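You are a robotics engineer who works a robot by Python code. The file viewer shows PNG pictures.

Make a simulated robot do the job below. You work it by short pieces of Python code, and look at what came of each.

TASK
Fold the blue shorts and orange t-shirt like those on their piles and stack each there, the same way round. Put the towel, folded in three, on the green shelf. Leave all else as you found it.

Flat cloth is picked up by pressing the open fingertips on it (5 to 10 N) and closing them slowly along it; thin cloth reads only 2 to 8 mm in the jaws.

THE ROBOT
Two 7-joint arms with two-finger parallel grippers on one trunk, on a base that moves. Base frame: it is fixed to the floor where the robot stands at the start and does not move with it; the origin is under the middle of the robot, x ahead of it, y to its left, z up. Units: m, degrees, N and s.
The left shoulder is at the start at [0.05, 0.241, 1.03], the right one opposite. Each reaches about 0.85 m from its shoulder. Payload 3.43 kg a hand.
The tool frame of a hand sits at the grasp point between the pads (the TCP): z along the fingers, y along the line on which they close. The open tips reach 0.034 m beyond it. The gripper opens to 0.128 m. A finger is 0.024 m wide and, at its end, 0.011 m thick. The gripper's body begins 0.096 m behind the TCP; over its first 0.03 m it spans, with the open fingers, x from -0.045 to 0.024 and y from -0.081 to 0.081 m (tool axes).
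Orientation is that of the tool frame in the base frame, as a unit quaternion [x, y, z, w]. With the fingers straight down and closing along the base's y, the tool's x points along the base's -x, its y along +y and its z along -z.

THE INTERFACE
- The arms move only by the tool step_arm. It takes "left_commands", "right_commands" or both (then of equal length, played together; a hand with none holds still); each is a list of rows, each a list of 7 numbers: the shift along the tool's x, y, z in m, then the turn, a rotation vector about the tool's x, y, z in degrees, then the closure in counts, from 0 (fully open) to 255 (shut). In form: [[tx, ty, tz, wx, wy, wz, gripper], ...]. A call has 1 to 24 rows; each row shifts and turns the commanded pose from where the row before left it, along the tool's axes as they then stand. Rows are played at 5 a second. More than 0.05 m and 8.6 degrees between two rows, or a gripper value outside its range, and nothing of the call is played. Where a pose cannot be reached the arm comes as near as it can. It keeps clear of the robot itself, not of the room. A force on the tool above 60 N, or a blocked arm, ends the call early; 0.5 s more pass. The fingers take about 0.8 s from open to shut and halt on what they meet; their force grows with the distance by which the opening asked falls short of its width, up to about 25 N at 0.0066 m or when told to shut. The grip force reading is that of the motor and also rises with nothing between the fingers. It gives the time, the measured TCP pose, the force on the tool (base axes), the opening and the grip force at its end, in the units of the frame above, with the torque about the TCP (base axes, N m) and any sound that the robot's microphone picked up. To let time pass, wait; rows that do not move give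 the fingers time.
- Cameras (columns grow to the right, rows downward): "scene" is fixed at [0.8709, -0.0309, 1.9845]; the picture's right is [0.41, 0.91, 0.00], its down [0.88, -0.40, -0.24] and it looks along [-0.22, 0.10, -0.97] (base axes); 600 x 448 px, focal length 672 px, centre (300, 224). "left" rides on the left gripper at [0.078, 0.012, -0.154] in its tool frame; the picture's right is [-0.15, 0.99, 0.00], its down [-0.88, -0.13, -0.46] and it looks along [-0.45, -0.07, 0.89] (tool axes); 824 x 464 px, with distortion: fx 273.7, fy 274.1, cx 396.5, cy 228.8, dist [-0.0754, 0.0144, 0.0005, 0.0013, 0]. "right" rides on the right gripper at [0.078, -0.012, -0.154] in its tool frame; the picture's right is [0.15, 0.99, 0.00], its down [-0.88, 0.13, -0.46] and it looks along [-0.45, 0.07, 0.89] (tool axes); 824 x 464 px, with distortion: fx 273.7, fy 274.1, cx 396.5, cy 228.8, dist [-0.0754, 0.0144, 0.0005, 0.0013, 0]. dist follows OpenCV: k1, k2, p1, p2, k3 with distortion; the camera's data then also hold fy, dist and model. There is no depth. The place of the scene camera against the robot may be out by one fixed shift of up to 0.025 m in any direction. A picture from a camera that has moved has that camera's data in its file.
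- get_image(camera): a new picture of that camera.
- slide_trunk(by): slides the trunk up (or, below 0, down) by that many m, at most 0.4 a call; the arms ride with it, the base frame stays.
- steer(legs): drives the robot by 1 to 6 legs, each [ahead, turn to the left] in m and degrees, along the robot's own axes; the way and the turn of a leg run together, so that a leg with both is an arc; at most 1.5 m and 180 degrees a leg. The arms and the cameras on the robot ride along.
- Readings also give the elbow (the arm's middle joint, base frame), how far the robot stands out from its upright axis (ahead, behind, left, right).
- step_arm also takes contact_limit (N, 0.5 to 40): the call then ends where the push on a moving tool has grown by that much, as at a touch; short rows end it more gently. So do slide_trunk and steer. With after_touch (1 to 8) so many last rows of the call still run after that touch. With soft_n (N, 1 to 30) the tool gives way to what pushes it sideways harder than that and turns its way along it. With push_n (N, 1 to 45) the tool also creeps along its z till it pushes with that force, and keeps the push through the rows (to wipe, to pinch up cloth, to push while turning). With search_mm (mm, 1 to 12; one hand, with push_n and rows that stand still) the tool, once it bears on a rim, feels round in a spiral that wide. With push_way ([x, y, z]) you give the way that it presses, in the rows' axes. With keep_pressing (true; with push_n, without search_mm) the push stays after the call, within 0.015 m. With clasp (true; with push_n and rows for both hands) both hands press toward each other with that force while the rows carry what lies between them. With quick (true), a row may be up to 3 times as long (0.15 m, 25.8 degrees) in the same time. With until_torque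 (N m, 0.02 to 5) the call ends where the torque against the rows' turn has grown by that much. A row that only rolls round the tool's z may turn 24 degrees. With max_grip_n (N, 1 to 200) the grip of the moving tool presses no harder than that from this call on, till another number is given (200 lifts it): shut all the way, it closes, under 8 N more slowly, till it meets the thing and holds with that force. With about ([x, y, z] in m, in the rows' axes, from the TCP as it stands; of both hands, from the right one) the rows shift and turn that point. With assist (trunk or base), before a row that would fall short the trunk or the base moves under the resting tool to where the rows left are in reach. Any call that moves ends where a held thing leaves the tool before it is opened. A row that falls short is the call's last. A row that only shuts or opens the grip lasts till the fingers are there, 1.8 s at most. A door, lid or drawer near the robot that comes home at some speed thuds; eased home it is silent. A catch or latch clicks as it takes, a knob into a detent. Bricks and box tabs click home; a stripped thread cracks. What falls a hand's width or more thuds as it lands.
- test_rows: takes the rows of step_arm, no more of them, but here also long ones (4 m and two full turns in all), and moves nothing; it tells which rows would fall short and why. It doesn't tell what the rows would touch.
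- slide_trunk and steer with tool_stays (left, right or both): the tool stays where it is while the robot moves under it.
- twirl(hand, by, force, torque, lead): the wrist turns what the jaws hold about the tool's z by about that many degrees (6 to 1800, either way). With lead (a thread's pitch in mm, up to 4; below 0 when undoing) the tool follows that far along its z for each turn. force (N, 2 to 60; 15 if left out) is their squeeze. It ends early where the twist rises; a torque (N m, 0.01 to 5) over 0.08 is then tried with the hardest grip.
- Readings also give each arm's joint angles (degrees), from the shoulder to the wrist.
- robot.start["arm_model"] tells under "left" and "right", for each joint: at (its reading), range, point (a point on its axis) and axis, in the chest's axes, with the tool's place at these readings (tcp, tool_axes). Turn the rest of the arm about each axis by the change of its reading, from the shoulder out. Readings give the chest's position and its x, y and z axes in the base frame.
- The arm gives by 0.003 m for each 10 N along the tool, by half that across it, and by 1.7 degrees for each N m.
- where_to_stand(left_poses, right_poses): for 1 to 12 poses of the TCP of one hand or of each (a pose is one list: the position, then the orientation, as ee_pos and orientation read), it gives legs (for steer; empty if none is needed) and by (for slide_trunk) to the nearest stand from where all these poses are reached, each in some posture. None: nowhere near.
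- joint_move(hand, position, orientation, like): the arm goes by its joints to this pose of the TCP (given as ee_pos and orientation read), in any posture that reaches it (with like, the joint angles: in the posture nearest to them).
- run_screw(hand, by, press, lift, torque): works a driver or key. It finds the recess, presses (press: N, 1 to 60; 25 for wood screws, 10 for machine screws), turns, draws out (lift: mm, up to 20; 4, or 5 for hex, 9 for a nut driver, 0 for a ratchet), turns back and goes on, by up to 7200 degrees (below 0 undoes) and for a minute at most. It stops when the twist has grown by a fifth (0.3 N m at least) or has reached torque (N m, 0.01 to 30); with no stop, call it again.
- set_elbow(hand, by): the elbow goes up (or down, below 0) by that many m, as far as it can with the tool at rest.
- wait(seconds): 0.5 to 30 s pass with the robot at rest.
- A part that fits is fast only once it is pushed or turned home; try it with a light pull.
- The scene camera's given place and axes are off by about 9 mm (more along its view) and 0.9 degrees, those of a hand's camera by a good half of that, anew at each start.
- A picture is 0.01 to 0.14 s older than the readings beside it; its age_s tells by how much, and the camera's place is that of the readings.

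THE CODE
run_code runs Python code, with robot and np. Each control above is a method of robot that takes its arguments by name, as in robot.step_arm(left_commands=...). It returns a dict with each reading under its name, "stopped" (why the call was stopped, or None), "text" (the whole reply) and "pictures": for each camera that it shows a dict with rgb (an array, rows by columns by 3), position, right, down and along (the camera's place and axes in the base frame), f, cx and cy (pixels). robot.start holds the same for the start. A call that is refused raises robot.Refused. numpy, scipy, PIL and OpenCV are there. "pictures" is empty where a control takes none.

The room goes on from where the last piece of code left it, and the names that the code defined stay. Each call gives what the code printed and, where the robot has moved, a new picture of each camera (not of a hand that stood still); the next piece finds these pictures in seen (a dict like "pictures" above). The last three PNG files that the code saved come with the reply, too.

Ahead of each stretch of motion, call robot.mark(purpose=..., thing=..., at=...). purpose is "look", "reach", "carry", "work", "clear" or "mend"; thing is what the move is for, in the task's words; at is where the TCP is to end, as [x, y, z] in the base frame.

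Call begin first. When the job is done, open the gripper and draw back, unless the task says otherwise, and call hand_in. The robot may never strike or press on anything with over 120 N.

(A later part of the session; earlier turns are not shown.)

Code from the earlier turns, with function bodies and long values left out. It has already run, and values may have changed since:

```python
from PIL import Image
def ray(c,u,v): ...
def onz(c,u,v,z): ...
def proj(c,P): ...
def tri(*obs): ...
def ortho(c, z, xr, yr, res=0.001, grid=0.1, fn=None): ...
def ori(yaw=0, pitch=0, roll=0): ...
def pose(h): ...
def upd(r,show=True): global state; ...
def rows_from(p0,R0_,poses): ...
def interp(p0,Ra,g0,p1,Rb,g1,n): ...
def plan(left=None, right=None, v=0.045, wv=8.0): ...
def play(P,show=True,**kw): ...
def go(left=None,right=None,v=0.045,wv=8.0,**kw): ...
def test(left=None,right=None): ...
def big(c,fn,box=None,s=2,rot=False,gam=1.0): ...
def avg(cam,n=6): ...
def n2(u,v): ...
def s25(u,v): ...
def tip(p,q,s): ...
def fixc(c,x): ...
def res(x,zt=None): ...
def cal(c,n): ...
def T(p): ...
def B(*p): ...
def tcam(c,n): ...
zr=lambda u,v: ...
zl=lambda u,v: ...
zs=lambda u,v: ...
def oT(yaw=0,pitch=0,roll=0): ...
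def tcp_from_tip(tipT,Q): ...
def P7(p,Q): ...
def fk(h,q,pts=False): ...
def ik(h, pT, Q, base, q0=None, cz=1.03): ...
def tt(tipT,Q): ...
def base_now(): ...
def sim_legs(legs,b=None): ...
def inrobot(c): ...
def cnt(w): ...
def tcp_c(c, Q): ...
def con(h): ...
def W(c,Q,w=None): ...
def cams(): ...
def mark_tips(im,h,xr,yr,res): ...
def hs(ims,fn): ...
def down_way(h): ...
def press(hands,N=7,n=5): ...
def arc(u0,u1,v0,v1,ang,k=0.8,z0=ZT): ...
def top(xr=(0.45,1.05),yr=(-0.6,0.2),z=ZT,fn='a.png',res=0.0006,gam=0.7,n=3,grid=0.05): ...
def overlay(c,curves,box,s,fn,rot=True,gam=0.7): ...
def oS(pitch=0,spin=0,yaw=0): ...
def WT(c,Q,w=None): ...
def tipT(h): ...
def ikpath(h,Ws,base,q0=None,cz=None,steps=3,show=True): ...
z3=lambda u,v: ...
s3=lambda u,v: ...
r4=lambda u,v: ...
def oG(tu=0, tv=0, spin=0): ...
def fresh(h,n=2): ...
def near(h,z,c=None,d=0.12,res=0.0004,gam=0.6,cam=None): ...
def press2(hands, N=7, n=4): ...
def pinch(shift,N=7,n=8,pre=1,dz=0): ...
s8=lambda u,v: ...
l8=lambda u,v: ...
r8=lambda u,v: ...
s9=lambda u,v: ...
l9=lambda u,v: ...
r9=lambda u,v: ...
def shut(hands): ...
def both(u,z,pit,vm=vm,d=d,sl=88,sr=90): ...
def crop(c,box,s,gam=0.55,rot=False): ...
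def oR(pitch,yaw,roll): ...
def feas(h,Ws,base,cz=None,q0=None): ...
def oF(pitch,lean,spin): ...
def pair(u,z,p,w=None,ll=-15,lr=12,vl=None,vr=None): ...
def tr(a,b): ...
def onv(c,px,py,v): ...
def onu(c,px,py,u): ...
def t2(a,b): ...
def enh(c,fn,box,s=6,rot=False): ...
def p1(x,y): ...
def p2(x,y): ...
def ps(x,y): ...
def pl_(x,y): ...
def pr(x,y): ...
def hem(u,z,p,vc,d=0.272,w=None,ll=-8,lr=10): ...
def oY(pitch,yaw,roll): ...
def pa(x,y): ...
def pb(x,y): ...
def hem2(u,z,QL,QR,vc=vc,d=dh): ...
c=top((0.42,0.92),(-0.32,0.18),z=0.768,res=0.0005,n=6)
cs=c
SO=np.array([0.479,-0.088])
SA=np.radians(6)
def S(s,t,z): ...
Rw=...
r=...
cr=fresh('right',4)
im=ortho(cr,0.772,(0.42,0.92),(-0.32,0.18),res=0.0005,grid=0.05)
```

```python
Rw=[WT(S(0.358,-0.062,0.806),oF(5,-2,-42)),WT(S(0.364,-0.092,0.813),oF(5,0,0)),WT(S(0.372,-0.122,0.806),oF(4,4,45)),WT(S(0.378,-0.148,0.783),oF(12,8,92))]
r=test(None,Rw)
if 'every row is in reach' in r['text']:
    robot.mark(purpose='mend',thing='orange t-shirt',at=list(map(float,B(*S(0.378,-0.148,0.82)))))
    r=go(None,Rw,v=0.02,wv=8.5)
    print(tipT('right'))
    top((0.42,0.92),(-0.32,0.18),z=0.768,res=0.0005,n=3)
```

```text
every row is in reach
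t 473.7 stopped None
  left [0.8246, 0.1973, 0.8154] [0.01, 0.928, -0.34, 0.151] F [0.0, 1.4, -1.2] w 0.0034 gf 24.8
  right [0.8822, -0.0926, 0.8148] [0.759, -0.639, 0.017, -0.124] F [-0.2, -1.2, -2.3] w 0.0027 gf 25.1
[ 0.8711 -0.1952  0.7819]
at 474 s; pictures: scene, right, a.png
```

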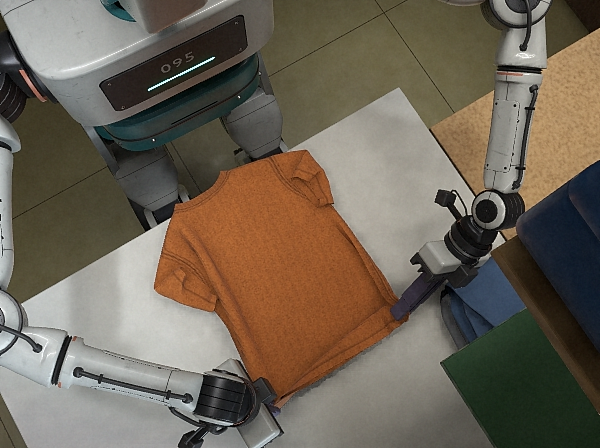

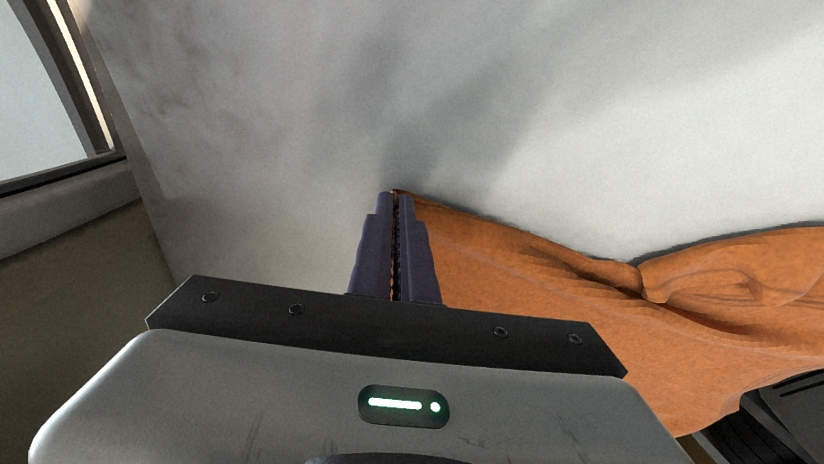

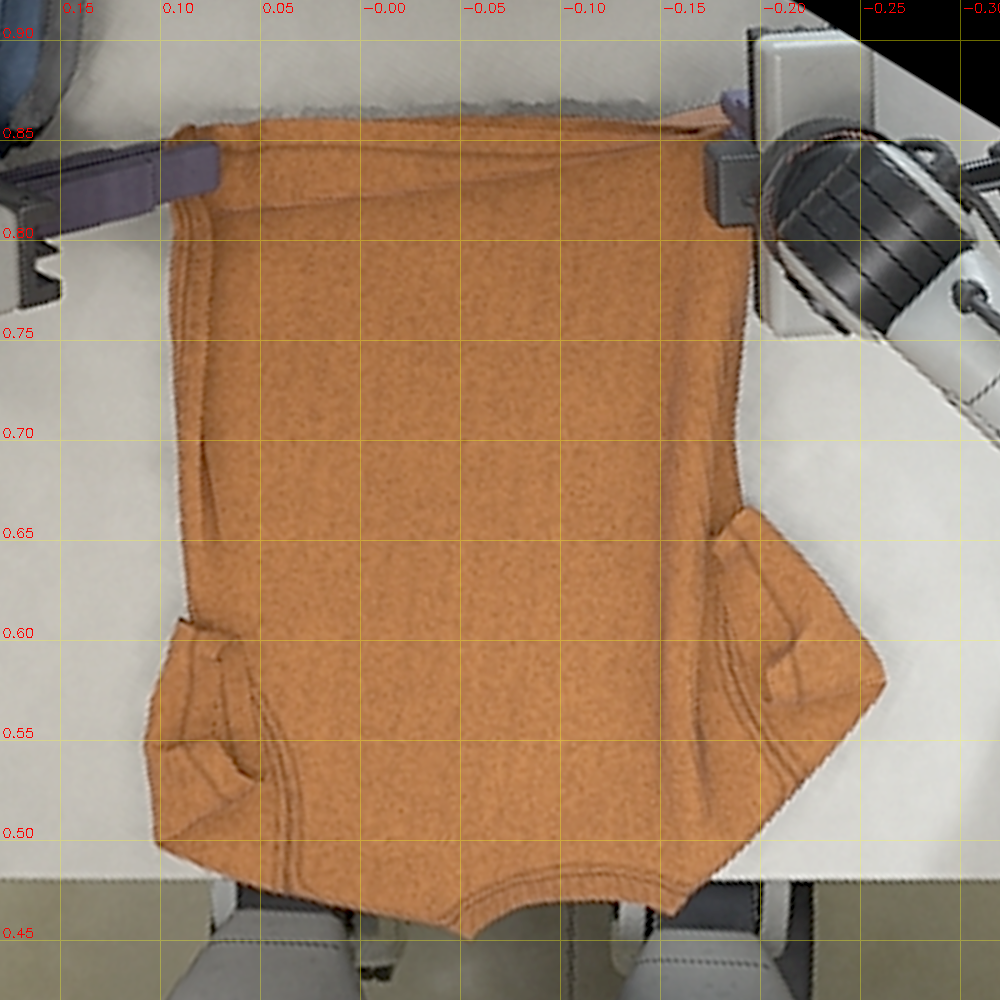

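```python
SO=np.array([0.489,-0.100]);SA=np.radians(7)
def St(u,v): d=np.array([u,v])-SO;return np.round([d[0]*np.cos(SA)+d[1]*np.sin(SA),-d[0]*np.sin(SA)+d[1]*np.cos(SA)],3)
print(St(0.849,0.072),St(0.57,0.078),St(0.609,0.085),St(0.474,0.035))
b=base_now()
Rw=[WT([0.885,-0.195,0.80],oF(12,8,92),0.05),WT([0.86,-0.18,0.87],oF(8,8,92),0.06),WT([0.57,0.05,0.86],oF(0,15,90),0.05),WT([0.57,0.078,0.78],oF(0,15,90),0.05),
    WT(S(0.105,0.155,0.835),oF(0,15,93)),WT(S(0.108,0.088,0.905),oF(0,18,97)),WT(S(0.108,0.0,0.86),oF(0,30,97)),WT(S(0.108,-0.052,0.785),oF(0,42,97))]
ikpath('right',Rw,b)
Lw=[WT(S(0.378,0.127,0.79),oG(12,-42,-8)),WT(S(0.378,0.088,0.815),oF(16,-5,2)),WT(S(0.378,0.06,0.80),oF(20,20,5)),WT(S(0.378,0.048,0.785),oF(24,36,7))]
ikpath('left',Lw,b)
```

```text
[0.378 0.127] [0.102 0.167] [0.142 0.169] [0.002 0.136]
right [ 0.878 -0.2    0.833] [  90.   24. -104.   70.   93.  -63.  -50.] 0.0 0.0 [ 0.6  -0.41  1.13] [ 0.83 -0.23  1.06]
right [ 0.855 -0.185  0.903] [  97.   24. -101.   73.   99.  -73.  -48.] 0.0 0.0 [ 0.6  -0.41  1.16] [ 0.82 -0.22  1.13]
right [0.57  0.041 0.893] [ 99.   5. -98. 112.  91. -65.  15.] 0.0 0.0 [ 0.62 -0.31  1.17] [ 0.57 -0.02  1.12]
right [0.57  0.069 0.813] [  91.   -2. -107.  105.   82.  -59.   16.] 0.0 0.0 [ 0.62 -0.28  1.13] [0.57 0.01 1.04]
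right [0.574 0.058 0.868] [  96.    1. -101.  108.   89.  -63.   12.] 0.0 0.0 [ 0.62 -0.29  1.16] [ 0.57 -0.    1.1 ]
right [ 0.585 -0.01   0.937] [102.  18. -94. 119.  97. -67.   1.] 0.0 0.0 [ 0.6  -0.38  1.19] [ 0.59 -0.08  1.16]
right [ 0.596 -0.104  0.889] [ 91.  47. -99. 130.  91. -54. -18.] 0.0 0.0 [ 0.53 -0.51  1.13] [ 0.6  -0.22  1.09]
right [ 0.603 -0.161  0.81 ] [  75.   62. -102.  123.   99.  -38.  -53.] 0.0 0.0 [ 0.45 -0.56  1.08] [ 0.6  -0.32  0.99]
left [0.842 0.095 0.815] [  88.   48. -115.   82.  138.  -36.   -2.] 0.0 0.0 [0.57 0.4  1.11] [0.8  0.25 0.99]
left [0.844 0.036 0.848] [ 118.   12. -144.   88.  113.  -37.   63.] 0.0 0.0 [0.62 0.23 1.26] [0.78 0.06 1.07]
left [ 0.846 -0.006  0.83 ] [ 110.  -12. -144.   70.  108.  -61.   82.] 0.0 0.0 [0.62 0.1  1.22] [ 0.77 -0.09  1.04]
left [ 0.847 -0.026  0.81 ] [  90.  -20. -132.   45.   87.  -87.   84.] 0.0 0.0 [0.62 0.06 1.12] [ 0.77 -0.16  0.98]
at 474 s; pictures: none, as the robot has not moved
```

```python
robot.mark(purpose='reach',thing='orange t-shirt',at=list(map(float,B(0.57,0.07,0.81))))
Rw=[WT([0.873,-0.195,0.781],oF(12,8,92),0.03),WT([0.889,-0.195,0.80],oF(12,8,92),0.04),WT([0.865,-0.18,0.86],oF(8,8,92),0.05),WT([0.70,-0.06,0.87],oF(4,10,92),0.05),WT([0.57,0.065,0.835],oF(0,10,90),0.05)]
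r=test(None,Rw)
if 'every row is in reach' in r['text']:
    r=go(None,Rw,v=[0.001,0.012,0.03,0.045,0.04])
    print(tipT('right'))
    cs=top((0.42,0.92),(-0.32,0.18),z=0.768,res=0.0005,n=3)
    cr=fresh('right',3);big(cr,'b.png',(230,40,570,280),4,gam=0.85)
```

```text
every row is in reach
t 478.3 stopped None
  left [0.8248, 0.1969, 0.8155] [0.01, 0.928, -0.34, 0.151] F [0.5, 1.1, -1.9] w 0.0034 gf 25.4
  right [0.5574, 0.1273, 0.8681] [0.746, -0.66, -0.065, -0.058] F [-0.2, -1.0, 0.3] w 0.0496 gf 0.0
[0.5688 0.0639 0.8346]
at 478 s; pictures: scene, right, a.png, b.png
```

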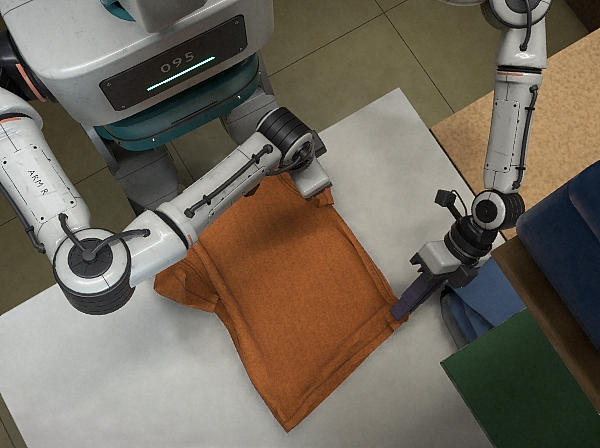

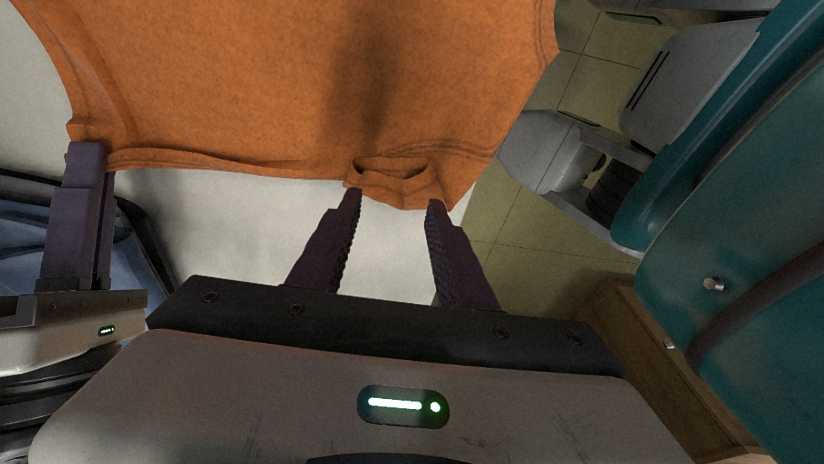

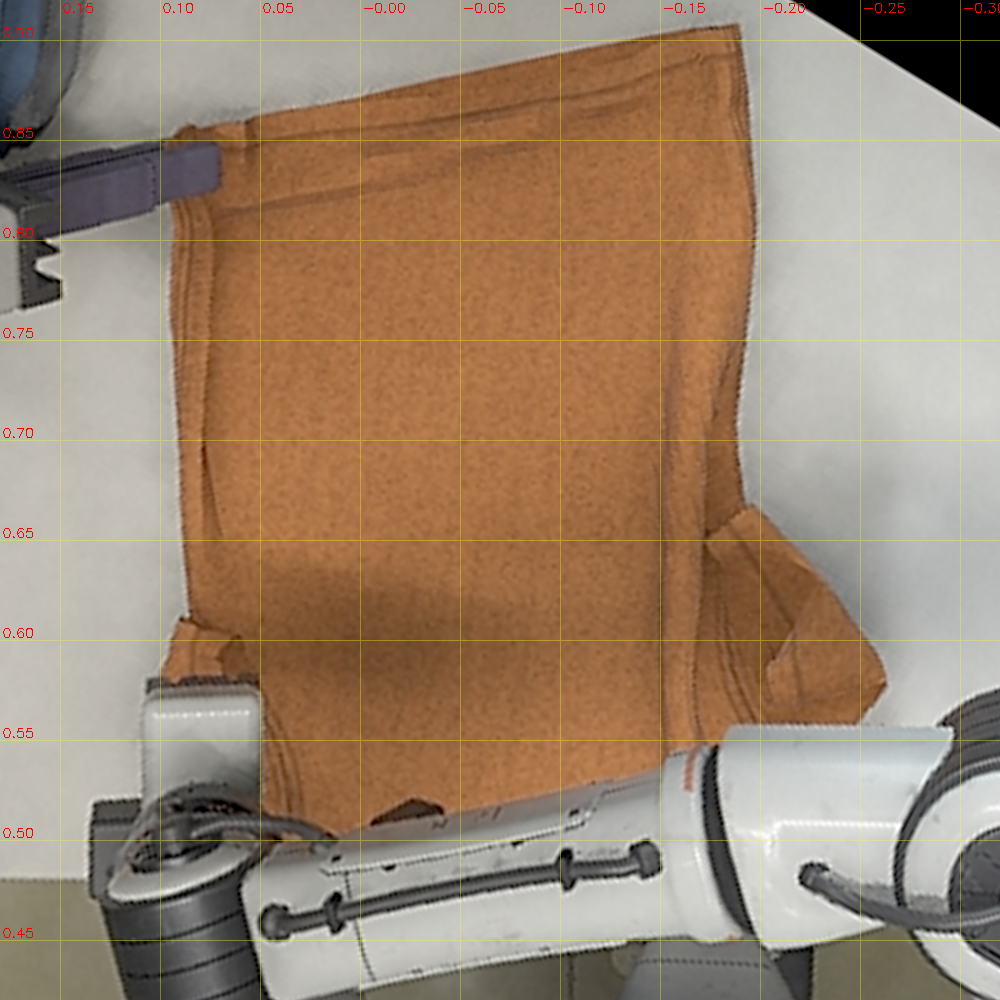

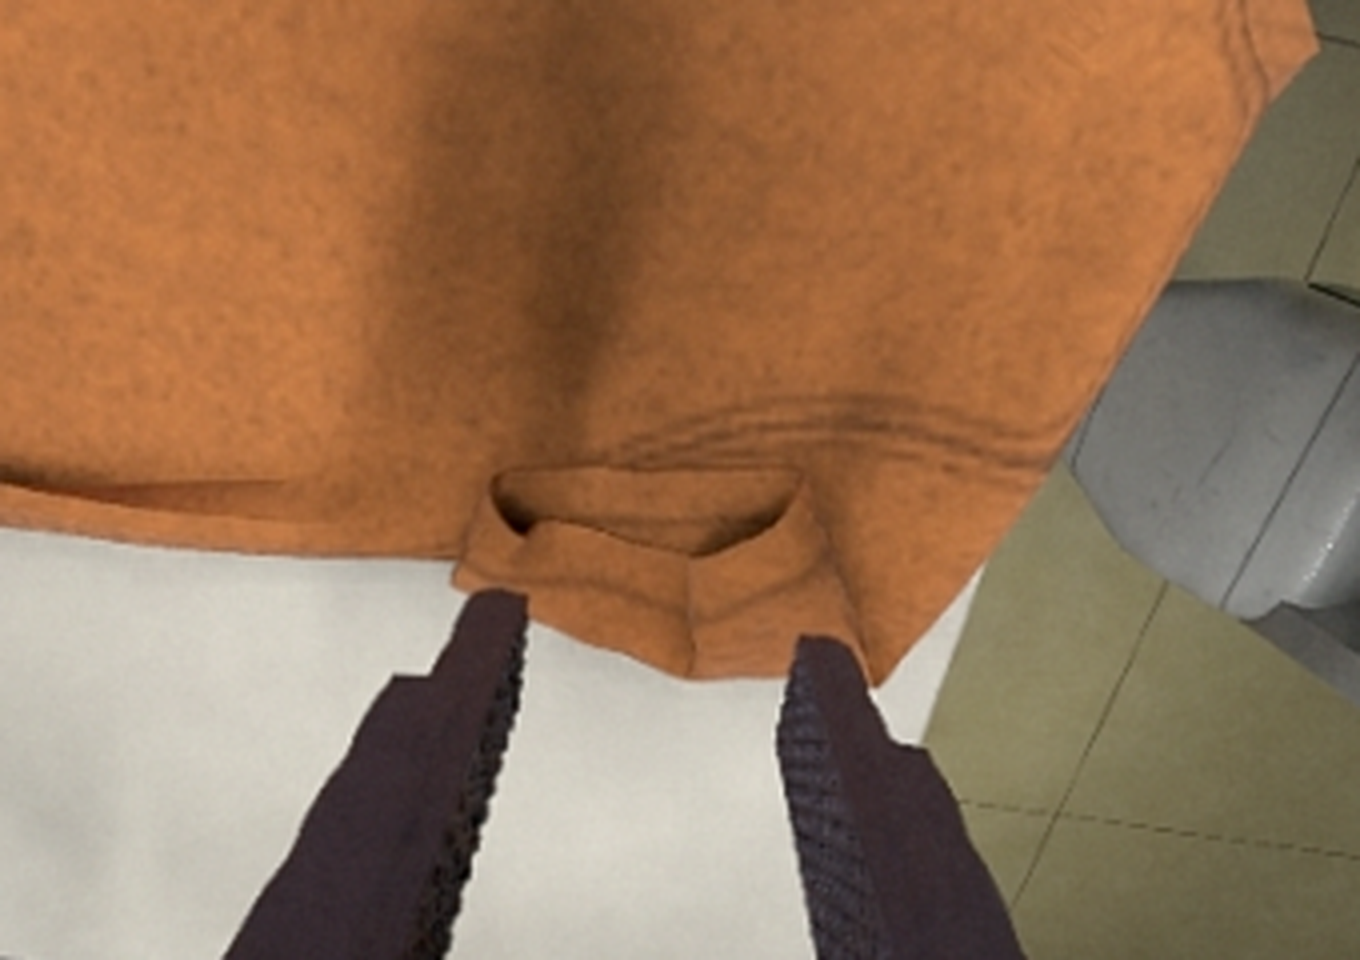

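```python
for nm,(x,y) in dict(near=(430,158.75),far=(354.25,159.25),peak=(403,178.75),foldfar=(343.5,186),foldnear=(449,211)).items():
    print(nm,[onz(cr,x,y,z).round(3) for z in (0.768,0.778,0.79)])
```

```text
near [array([0.535, 0.045, 0.768]), array([0.536, 0.041, 0.778]), array([0.538, 0.036, 0.79 ])]
far [array([0.605, 0.056, 0.768]), array([0.604, 0.052, 0.778]), array([0.603, 0.047, 0.79 ])]
peak [array([0.556, 0.069, 0.768]), array([0.557, 0.064, 0.778]), array([0.558, 0.058, 0.79 ])]
foldfar [array([0.614, 0.087, 0.768]), array([0.613, 0.081, 0.778]), array([0.611, 0.074, 0.79 ])]
foldnear [array([0.502, 0.098, 0.768]), array([0.505, 0.092, 0.778]), array([0.509, 0.085, 0.79 ])]
at 478 s; pictures: none, as the robot has not moved
```

```python
Q=oF(0,4,96)
r=go(None,[WT([0.563,0.074,0.79],Q,0.042),WT([0.563,0.075,0.771],Q,0.042)],v=[0.025,0.01])
r=pinch({'right':0},N=5,n=6,pre=2)
cr=fresh('right',2);big(cr,'b.png',(230,40,570,280),4,gam=0.85)
```

```text
t 479.4 stopped None
  left [0.8247, 0.1972, 0.8158] [0.01, 0.928, -0.34, 0.151] F [1.2, 0.2, -0.9] w 0.0034 gf 25.6
  right [0.5506, 0.1407, 0.8047] [0.783, -0.622, -0.025, -0.022] F [1.1, -0.8, 0.9] w 0.0418 gf 0.1
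t 488.2 stopped None
  left [0.8246, 0.1971, 0.8157] [0.01, 0.928, -0.34, 0.151] F [1.2, 0.2, -1.0] w 0.0034 gf 24.8
  right [0.5502, 0.1416, 0.7989] [0.783, -0.621, -0.026, -0.023] F [-0.1, -1.3, 5.1] w 0.0071 gf 3.8
[array([0.5633, 0.0755, 0.765 ])]
at 488 s; pictures: scene, right, b.png
```

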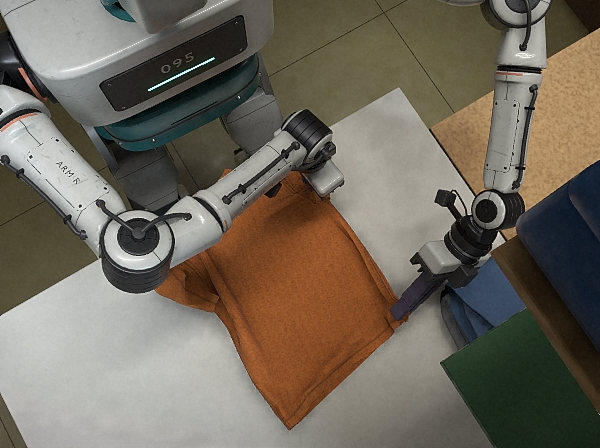

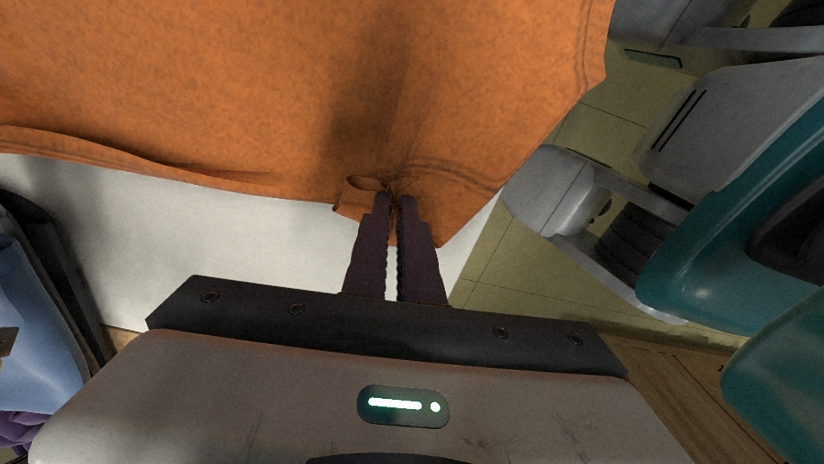

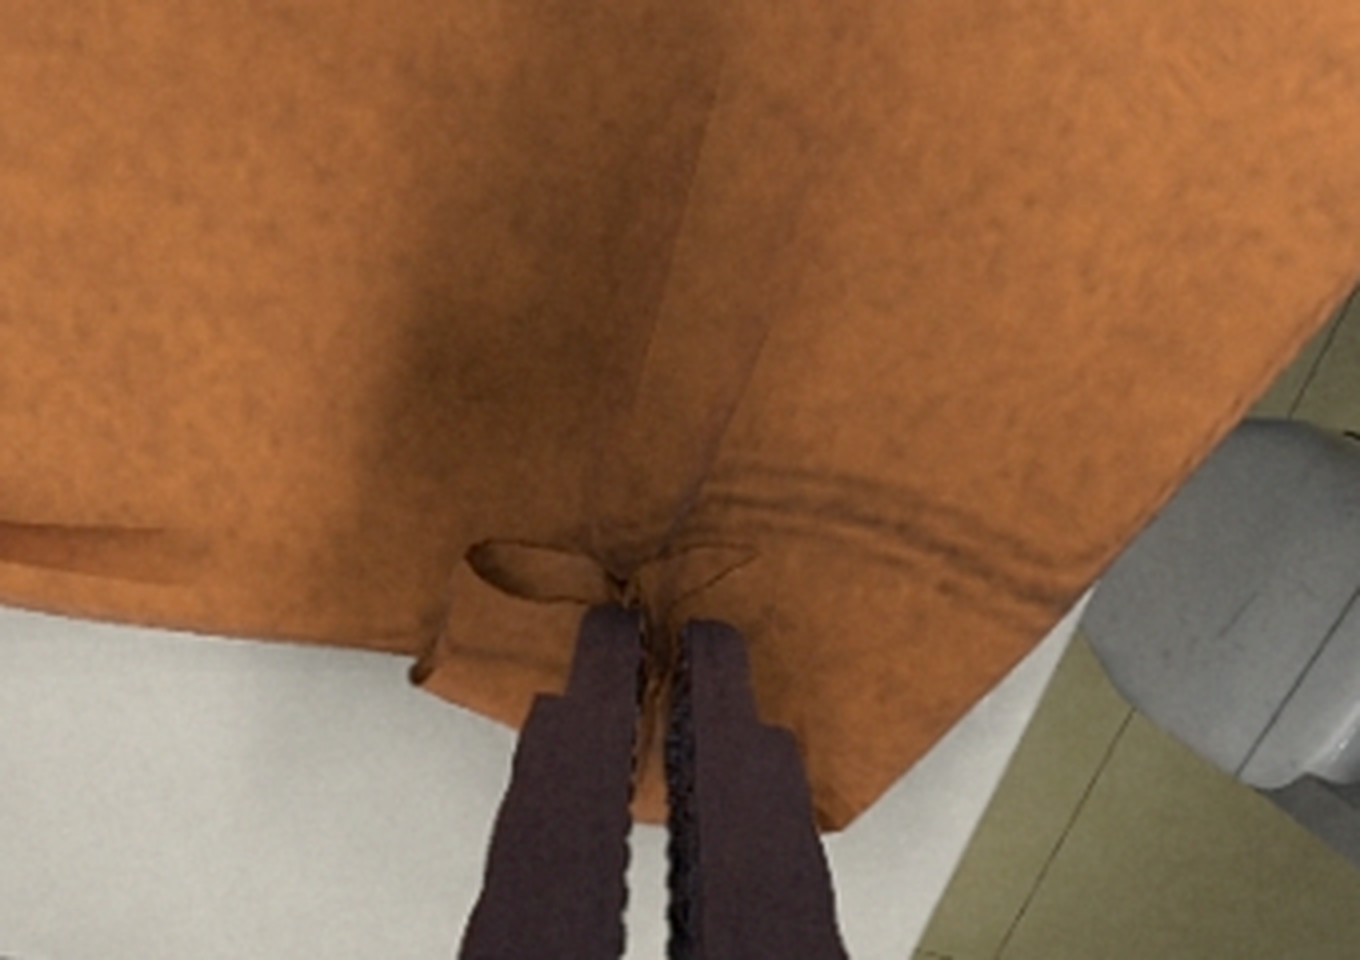

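```python
robot.mark(purpose='work',thing='orange t-shirt',at=list(map(float,B(*S(0.108,-0.052,0.81)))))
r=go(None,[WT([0.5633,0.0755,0.768],oF(0,4,96)),WT(S(0.10,0.163,0.812),oF(0,8,96))],v=[0.001,0.015])
cr=fresh('right',2);big(cr,'b.png',(230,40,570,280),4,gam=0.85)
cl=fresh('left',2);big(cl,'c.png',(0,0,412,240),3,gam=0.7)
```

```text
t 490.3 stopped None
  left [0.8247, 0.1971, 0.8156] [0.01, 0.928, -0.34, 0.151] F [0.4, 0.2, -0.6] w 0.0034 gf 25.2
  right [0.5554, 0.1377, 0.8438] [0.781, -0.621, -0.047, -0.048] F [-0.3, -1.8, -0.8] w 0.0041 gf 25.3
at 490 s; pictures: scene, right, b.png, c.png
```

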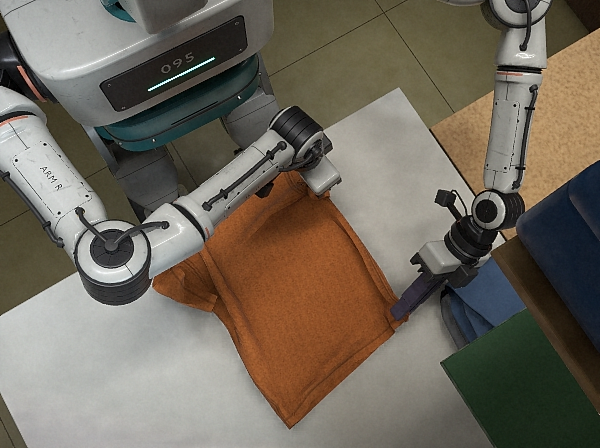

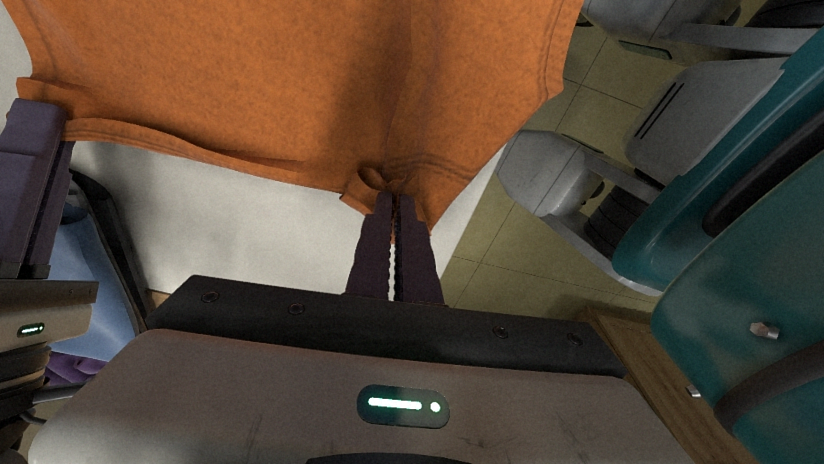

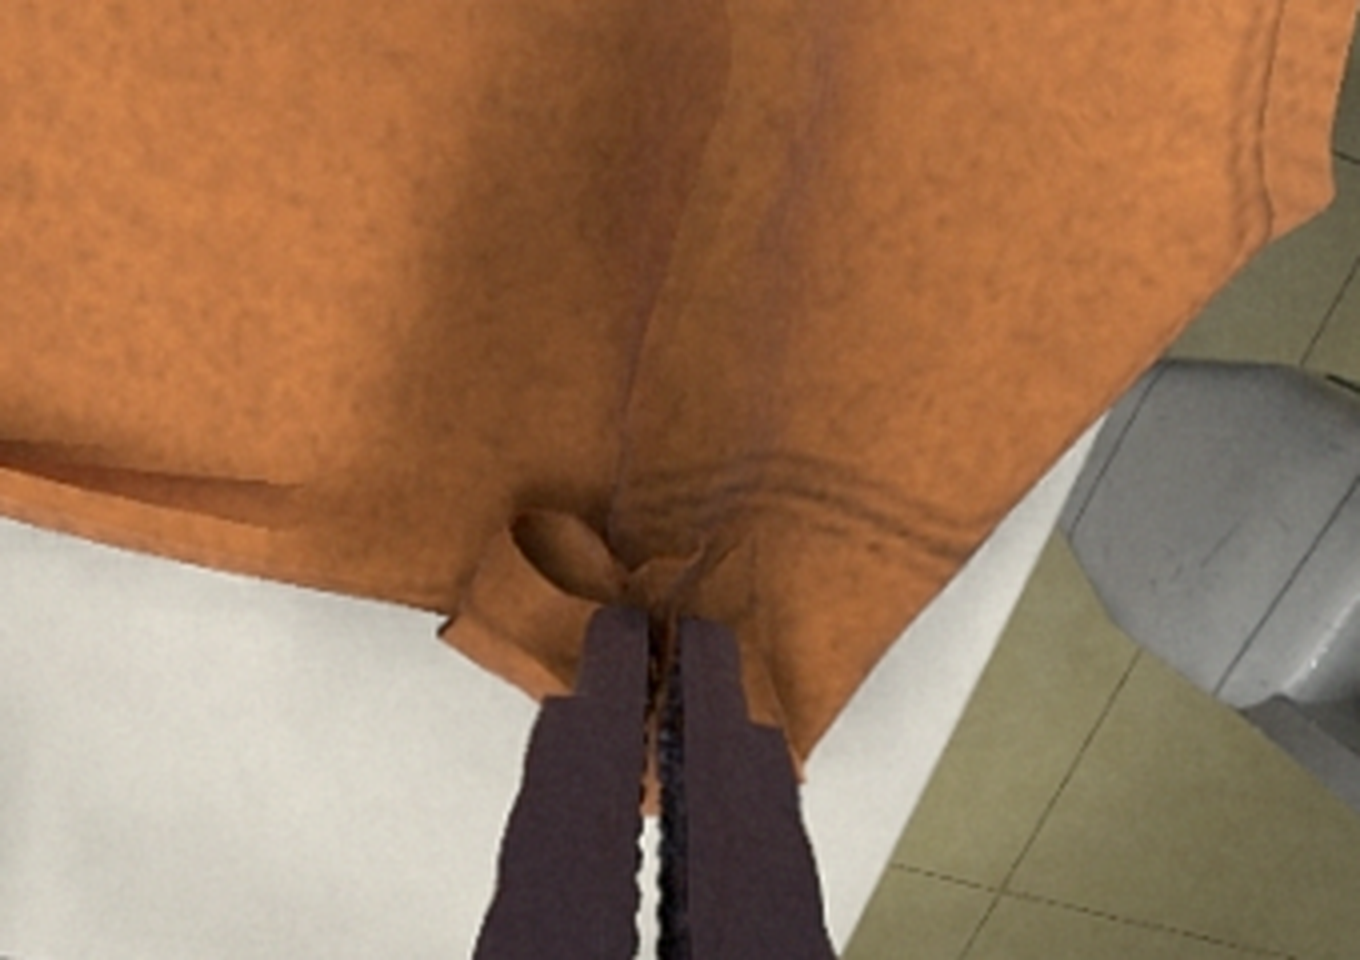

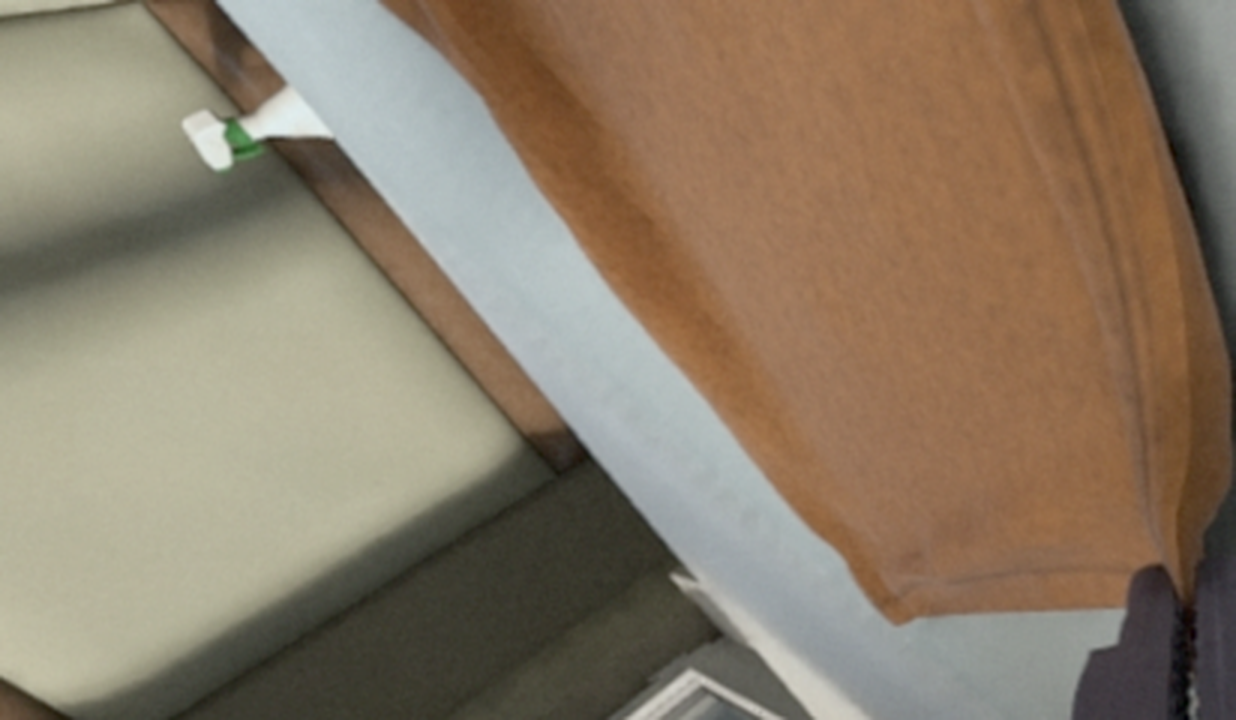

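```python
cs=tcam(avg('scene',6),'scene')
enh(cs,'a.png',(240,150,360,250),s=8)
cr=fresh('right',4)
im=ortho(cr,0.768,(0.42,0.72),(-0.15,0.15),res=0.0003,grid=0.05);Image.fromarray(im).save('b.png')
enh(cr,'c.png',(280,60,520,260),s=5)
print(proj(cs,np.array([tipT('right')])))
```

```text
[[313.54906087 181.57728945]]
at 490 s; pictures: a.png, b.png, c.png
```

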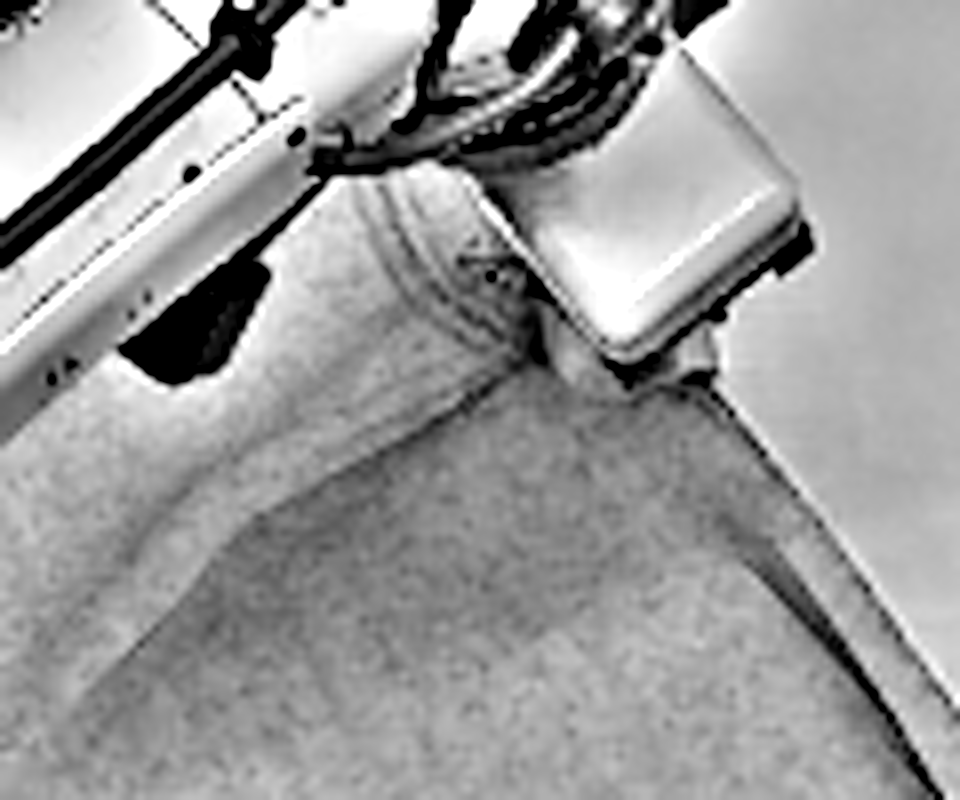

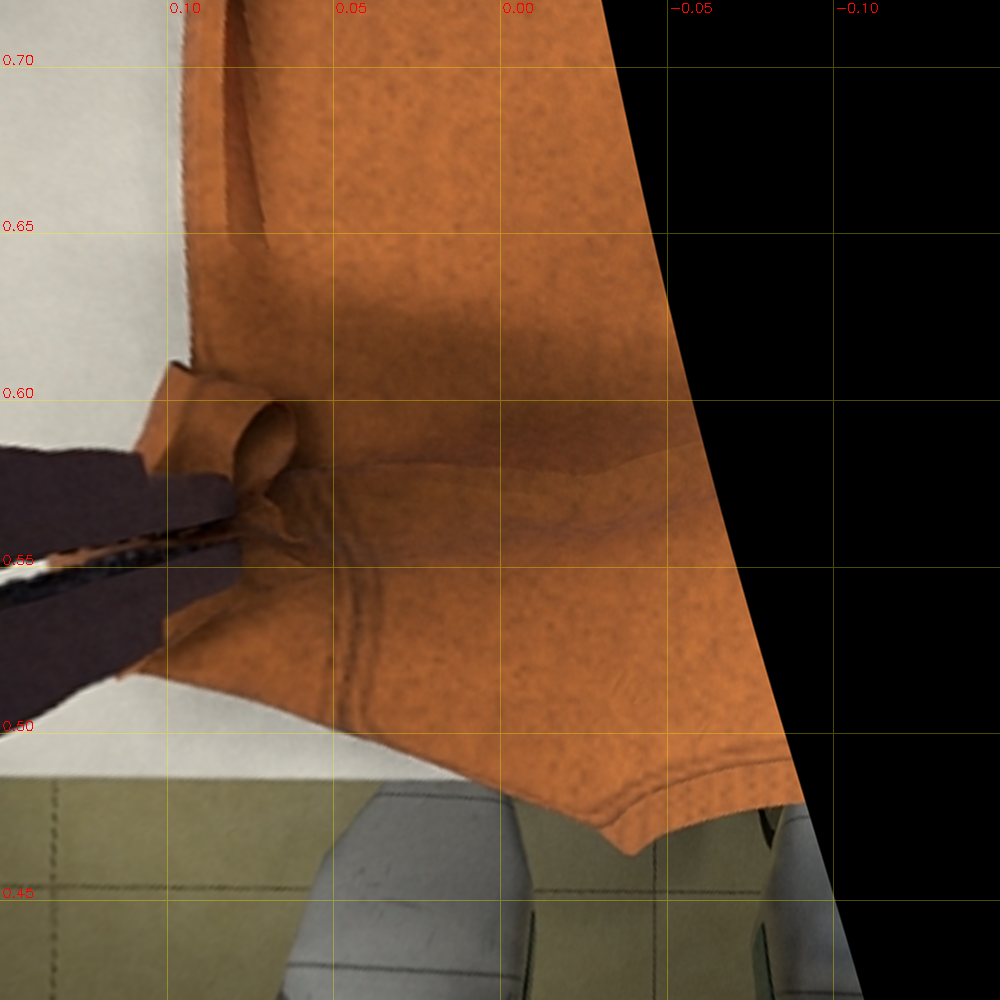

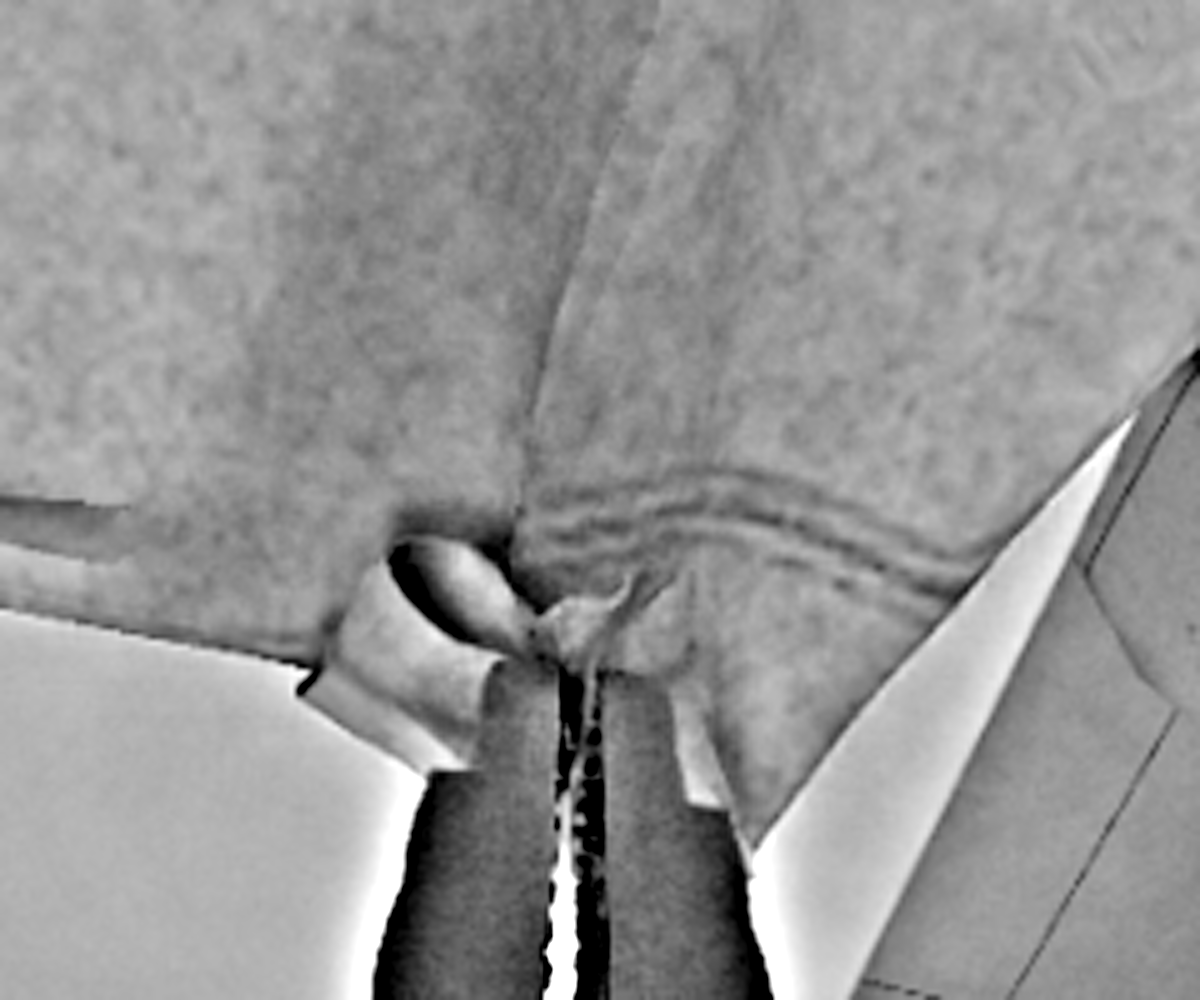

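```python
print(tri((cr,384,166),(cs,304.4,193.75)))
print(tri((cr,280+700/5,60+510/5),(cs,240+425/8,150+280/8)))
print(tri((cr,280+300/5,60+690/5),(cs,240+712/8,150+378/8)))
print(tipT('right'))
```

```text
(array([0.5768, 0.0485, 0.7934]), [0.0025, 0.0025])
(array([0.5488, 0.0426, 0.7789]), [0.0024, 0.0024])
(array([0.6056, 0.0823, 0.7976]), [0.0019, 0.0019])
[0.5682 0.0731 0.8101]
at 490 s; pictures: none, as the robot has not moved
```

```python
robot.mark(purpose='mend',thing='orange t-shirt',at=list(map(float,B(0.563,0.075,0.807))))
Q=oF(0,4,96)
r=go(None,[WT([0.563,0.076,0.7675],Q),WT([0.5625,0.076,0.7665],Q,0.02),WT([0.561,0.076,0.7665],Q,0.035),WT([0.559,0.076,0.7665],Q,0.05),WT([0.559,0.076,0.7668],Q,0.05),WT([0.559,0.075,0.781],Q,0.05)],v=[0.015,0.001,0.002,0.003,0.001,0.01])
cr=fresh('right',3);big(cr,'b.png',(230,40,570,280),4,gam=0.85)
enh(cr,'c.png',(280,60,520,260),s=5);print(tipT('right'))
```

```text
t 493.1 stopped None
  left [0.8247, 0.1972, 0.8155] [0.01, 0.928, -0.34, 0.151] F [-0.8, 0.2, -1.5] w 0.0034 gf 25.2
  right [0.546, 0.1413, 0.8157] [0.783, -0.621, -0.028, -0.024] F [-0.3, -0.3, -2.1] w 0.0503 gf 0.1
[0.559  0.0758 0.7818]
at 493 s; pictures: scene, right, b.png, c.png
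```

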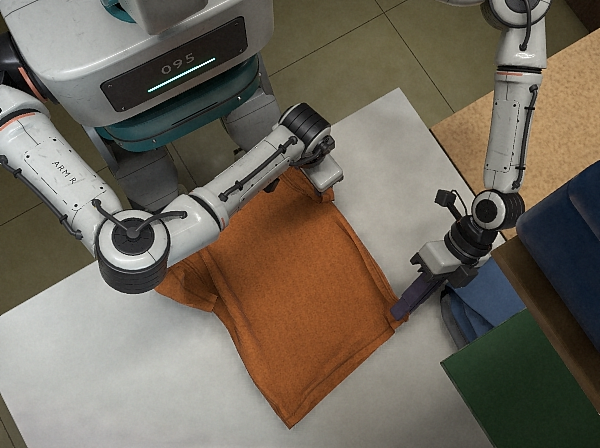

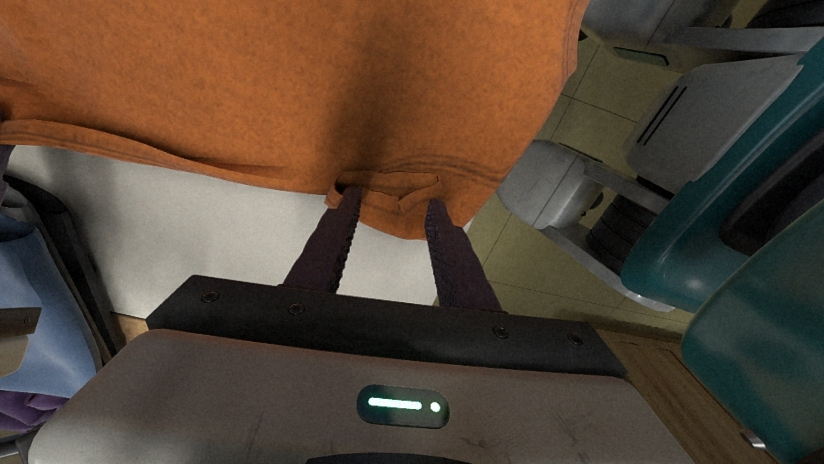

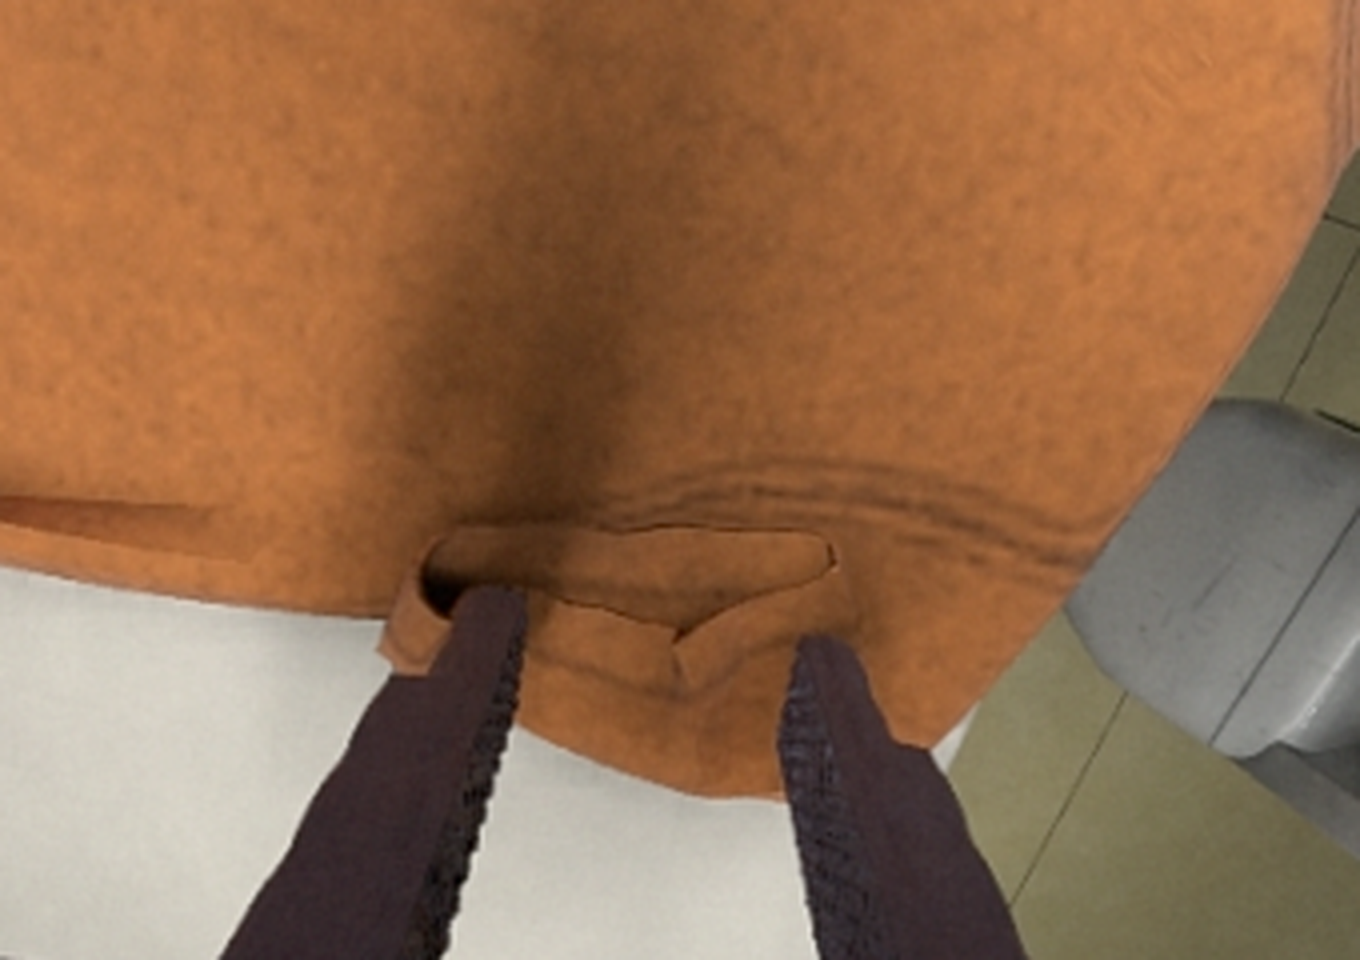

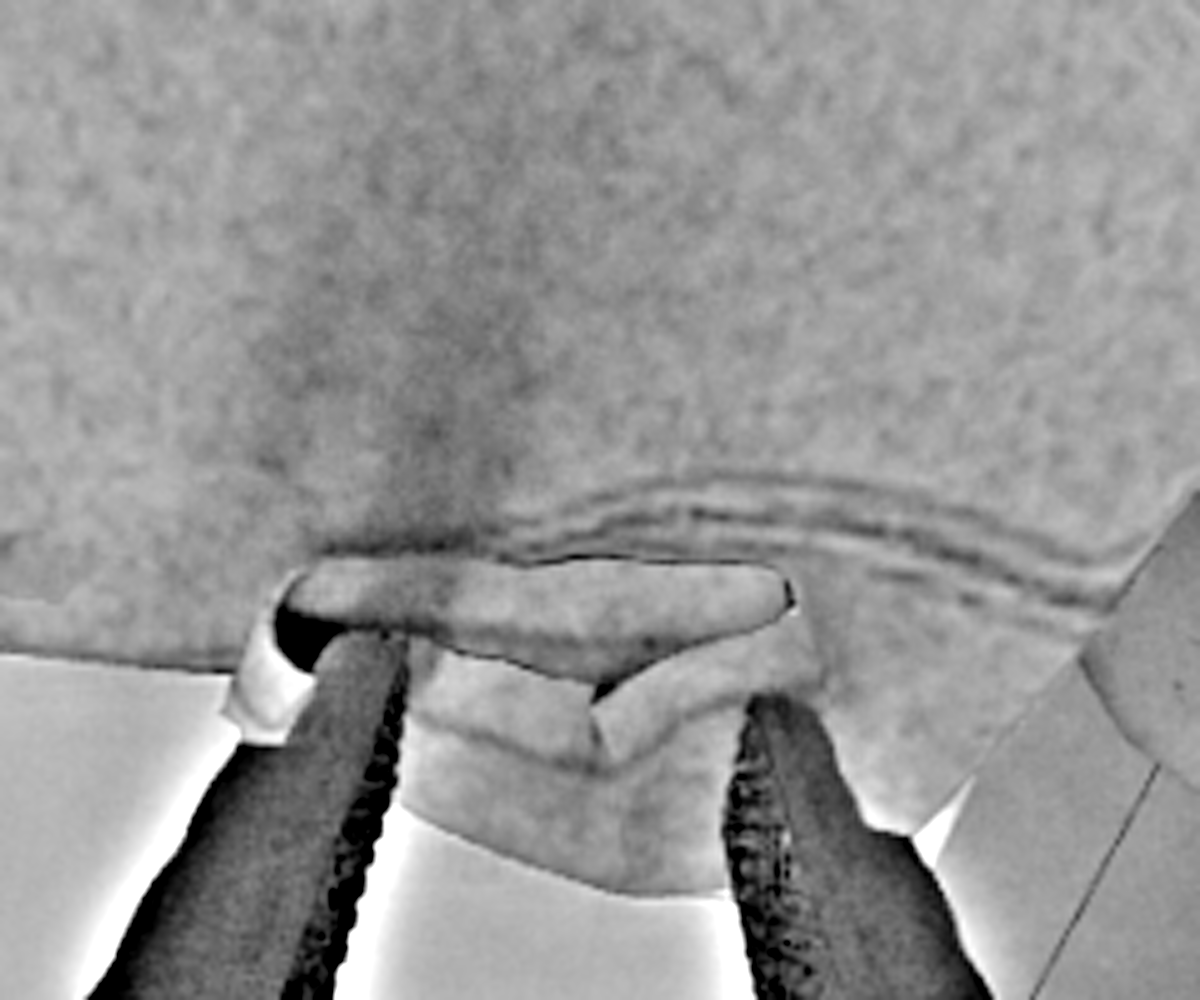

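```python
for nm,(x,y) in dict(peak=(399.5,199),low=(398,171.5),fold=(405,238)).items():
    print(nm,[onz(cr,x,y,z).round(3) for z in (0.768,0.778,0.79)])
robot.mark(purpose='reach',thing='orange t-shirt',at=list(map(float,B(0.556,0.078,0.803))))
Q=oF(0,4,96)
r=go(None,[WT([0.556,0.078,0.7685],Q,0.04),WT([0.556,0.078,0.7683],Q,0.03),WT([0.556,0.078,0.7685],Q,0.02),WT([0.556,0.078,0.7683],Q,0.01),WT([0.556,0.078,0.7685],Q,0.0),WT([0.556,0.078,0.769],Q,0.0)],v=[0.004,0.0001,0.0001,0.0001,0.0001,0.0002])
print(tipT('right'))
cr=fresh('right',2);big(cr,'b.png',(230,40,570,280),4,gam=0.85)
```

```text
peak [array([0.551, 0.071, 0.768]), array([0.552, 0.067, 0.778]), array([0.553, 0.061, 0.79 ])]
low [array([0.558, 0.049, 0.768]), array([0.559, 0.046, 0.778]), array([0.56 , 0.042, 0.79 ])]
fold [array([0.537, 0.106, 0.768]), array([0.538, 0.1  , 0.778]), array([0.541, 0.093, 0.79 ])]
t 502.3 stopped None
  left [0.8247, 0.1971, 0.8155] [0.01, 0.928, -0.34, 0.151] F [-0.8, 0.2, -1.5] w 0.0034 gf 24.9
  right [0.5423, 0.1429, 0.8023] [0.783, -0.622, -0.023, -0.025] F [0.5, -1.8, 0.3] w 0.0044 gf 4.6
[0.5558 0.0777 0.7684]
at 502 s; pictures: scene, right, b.png
```

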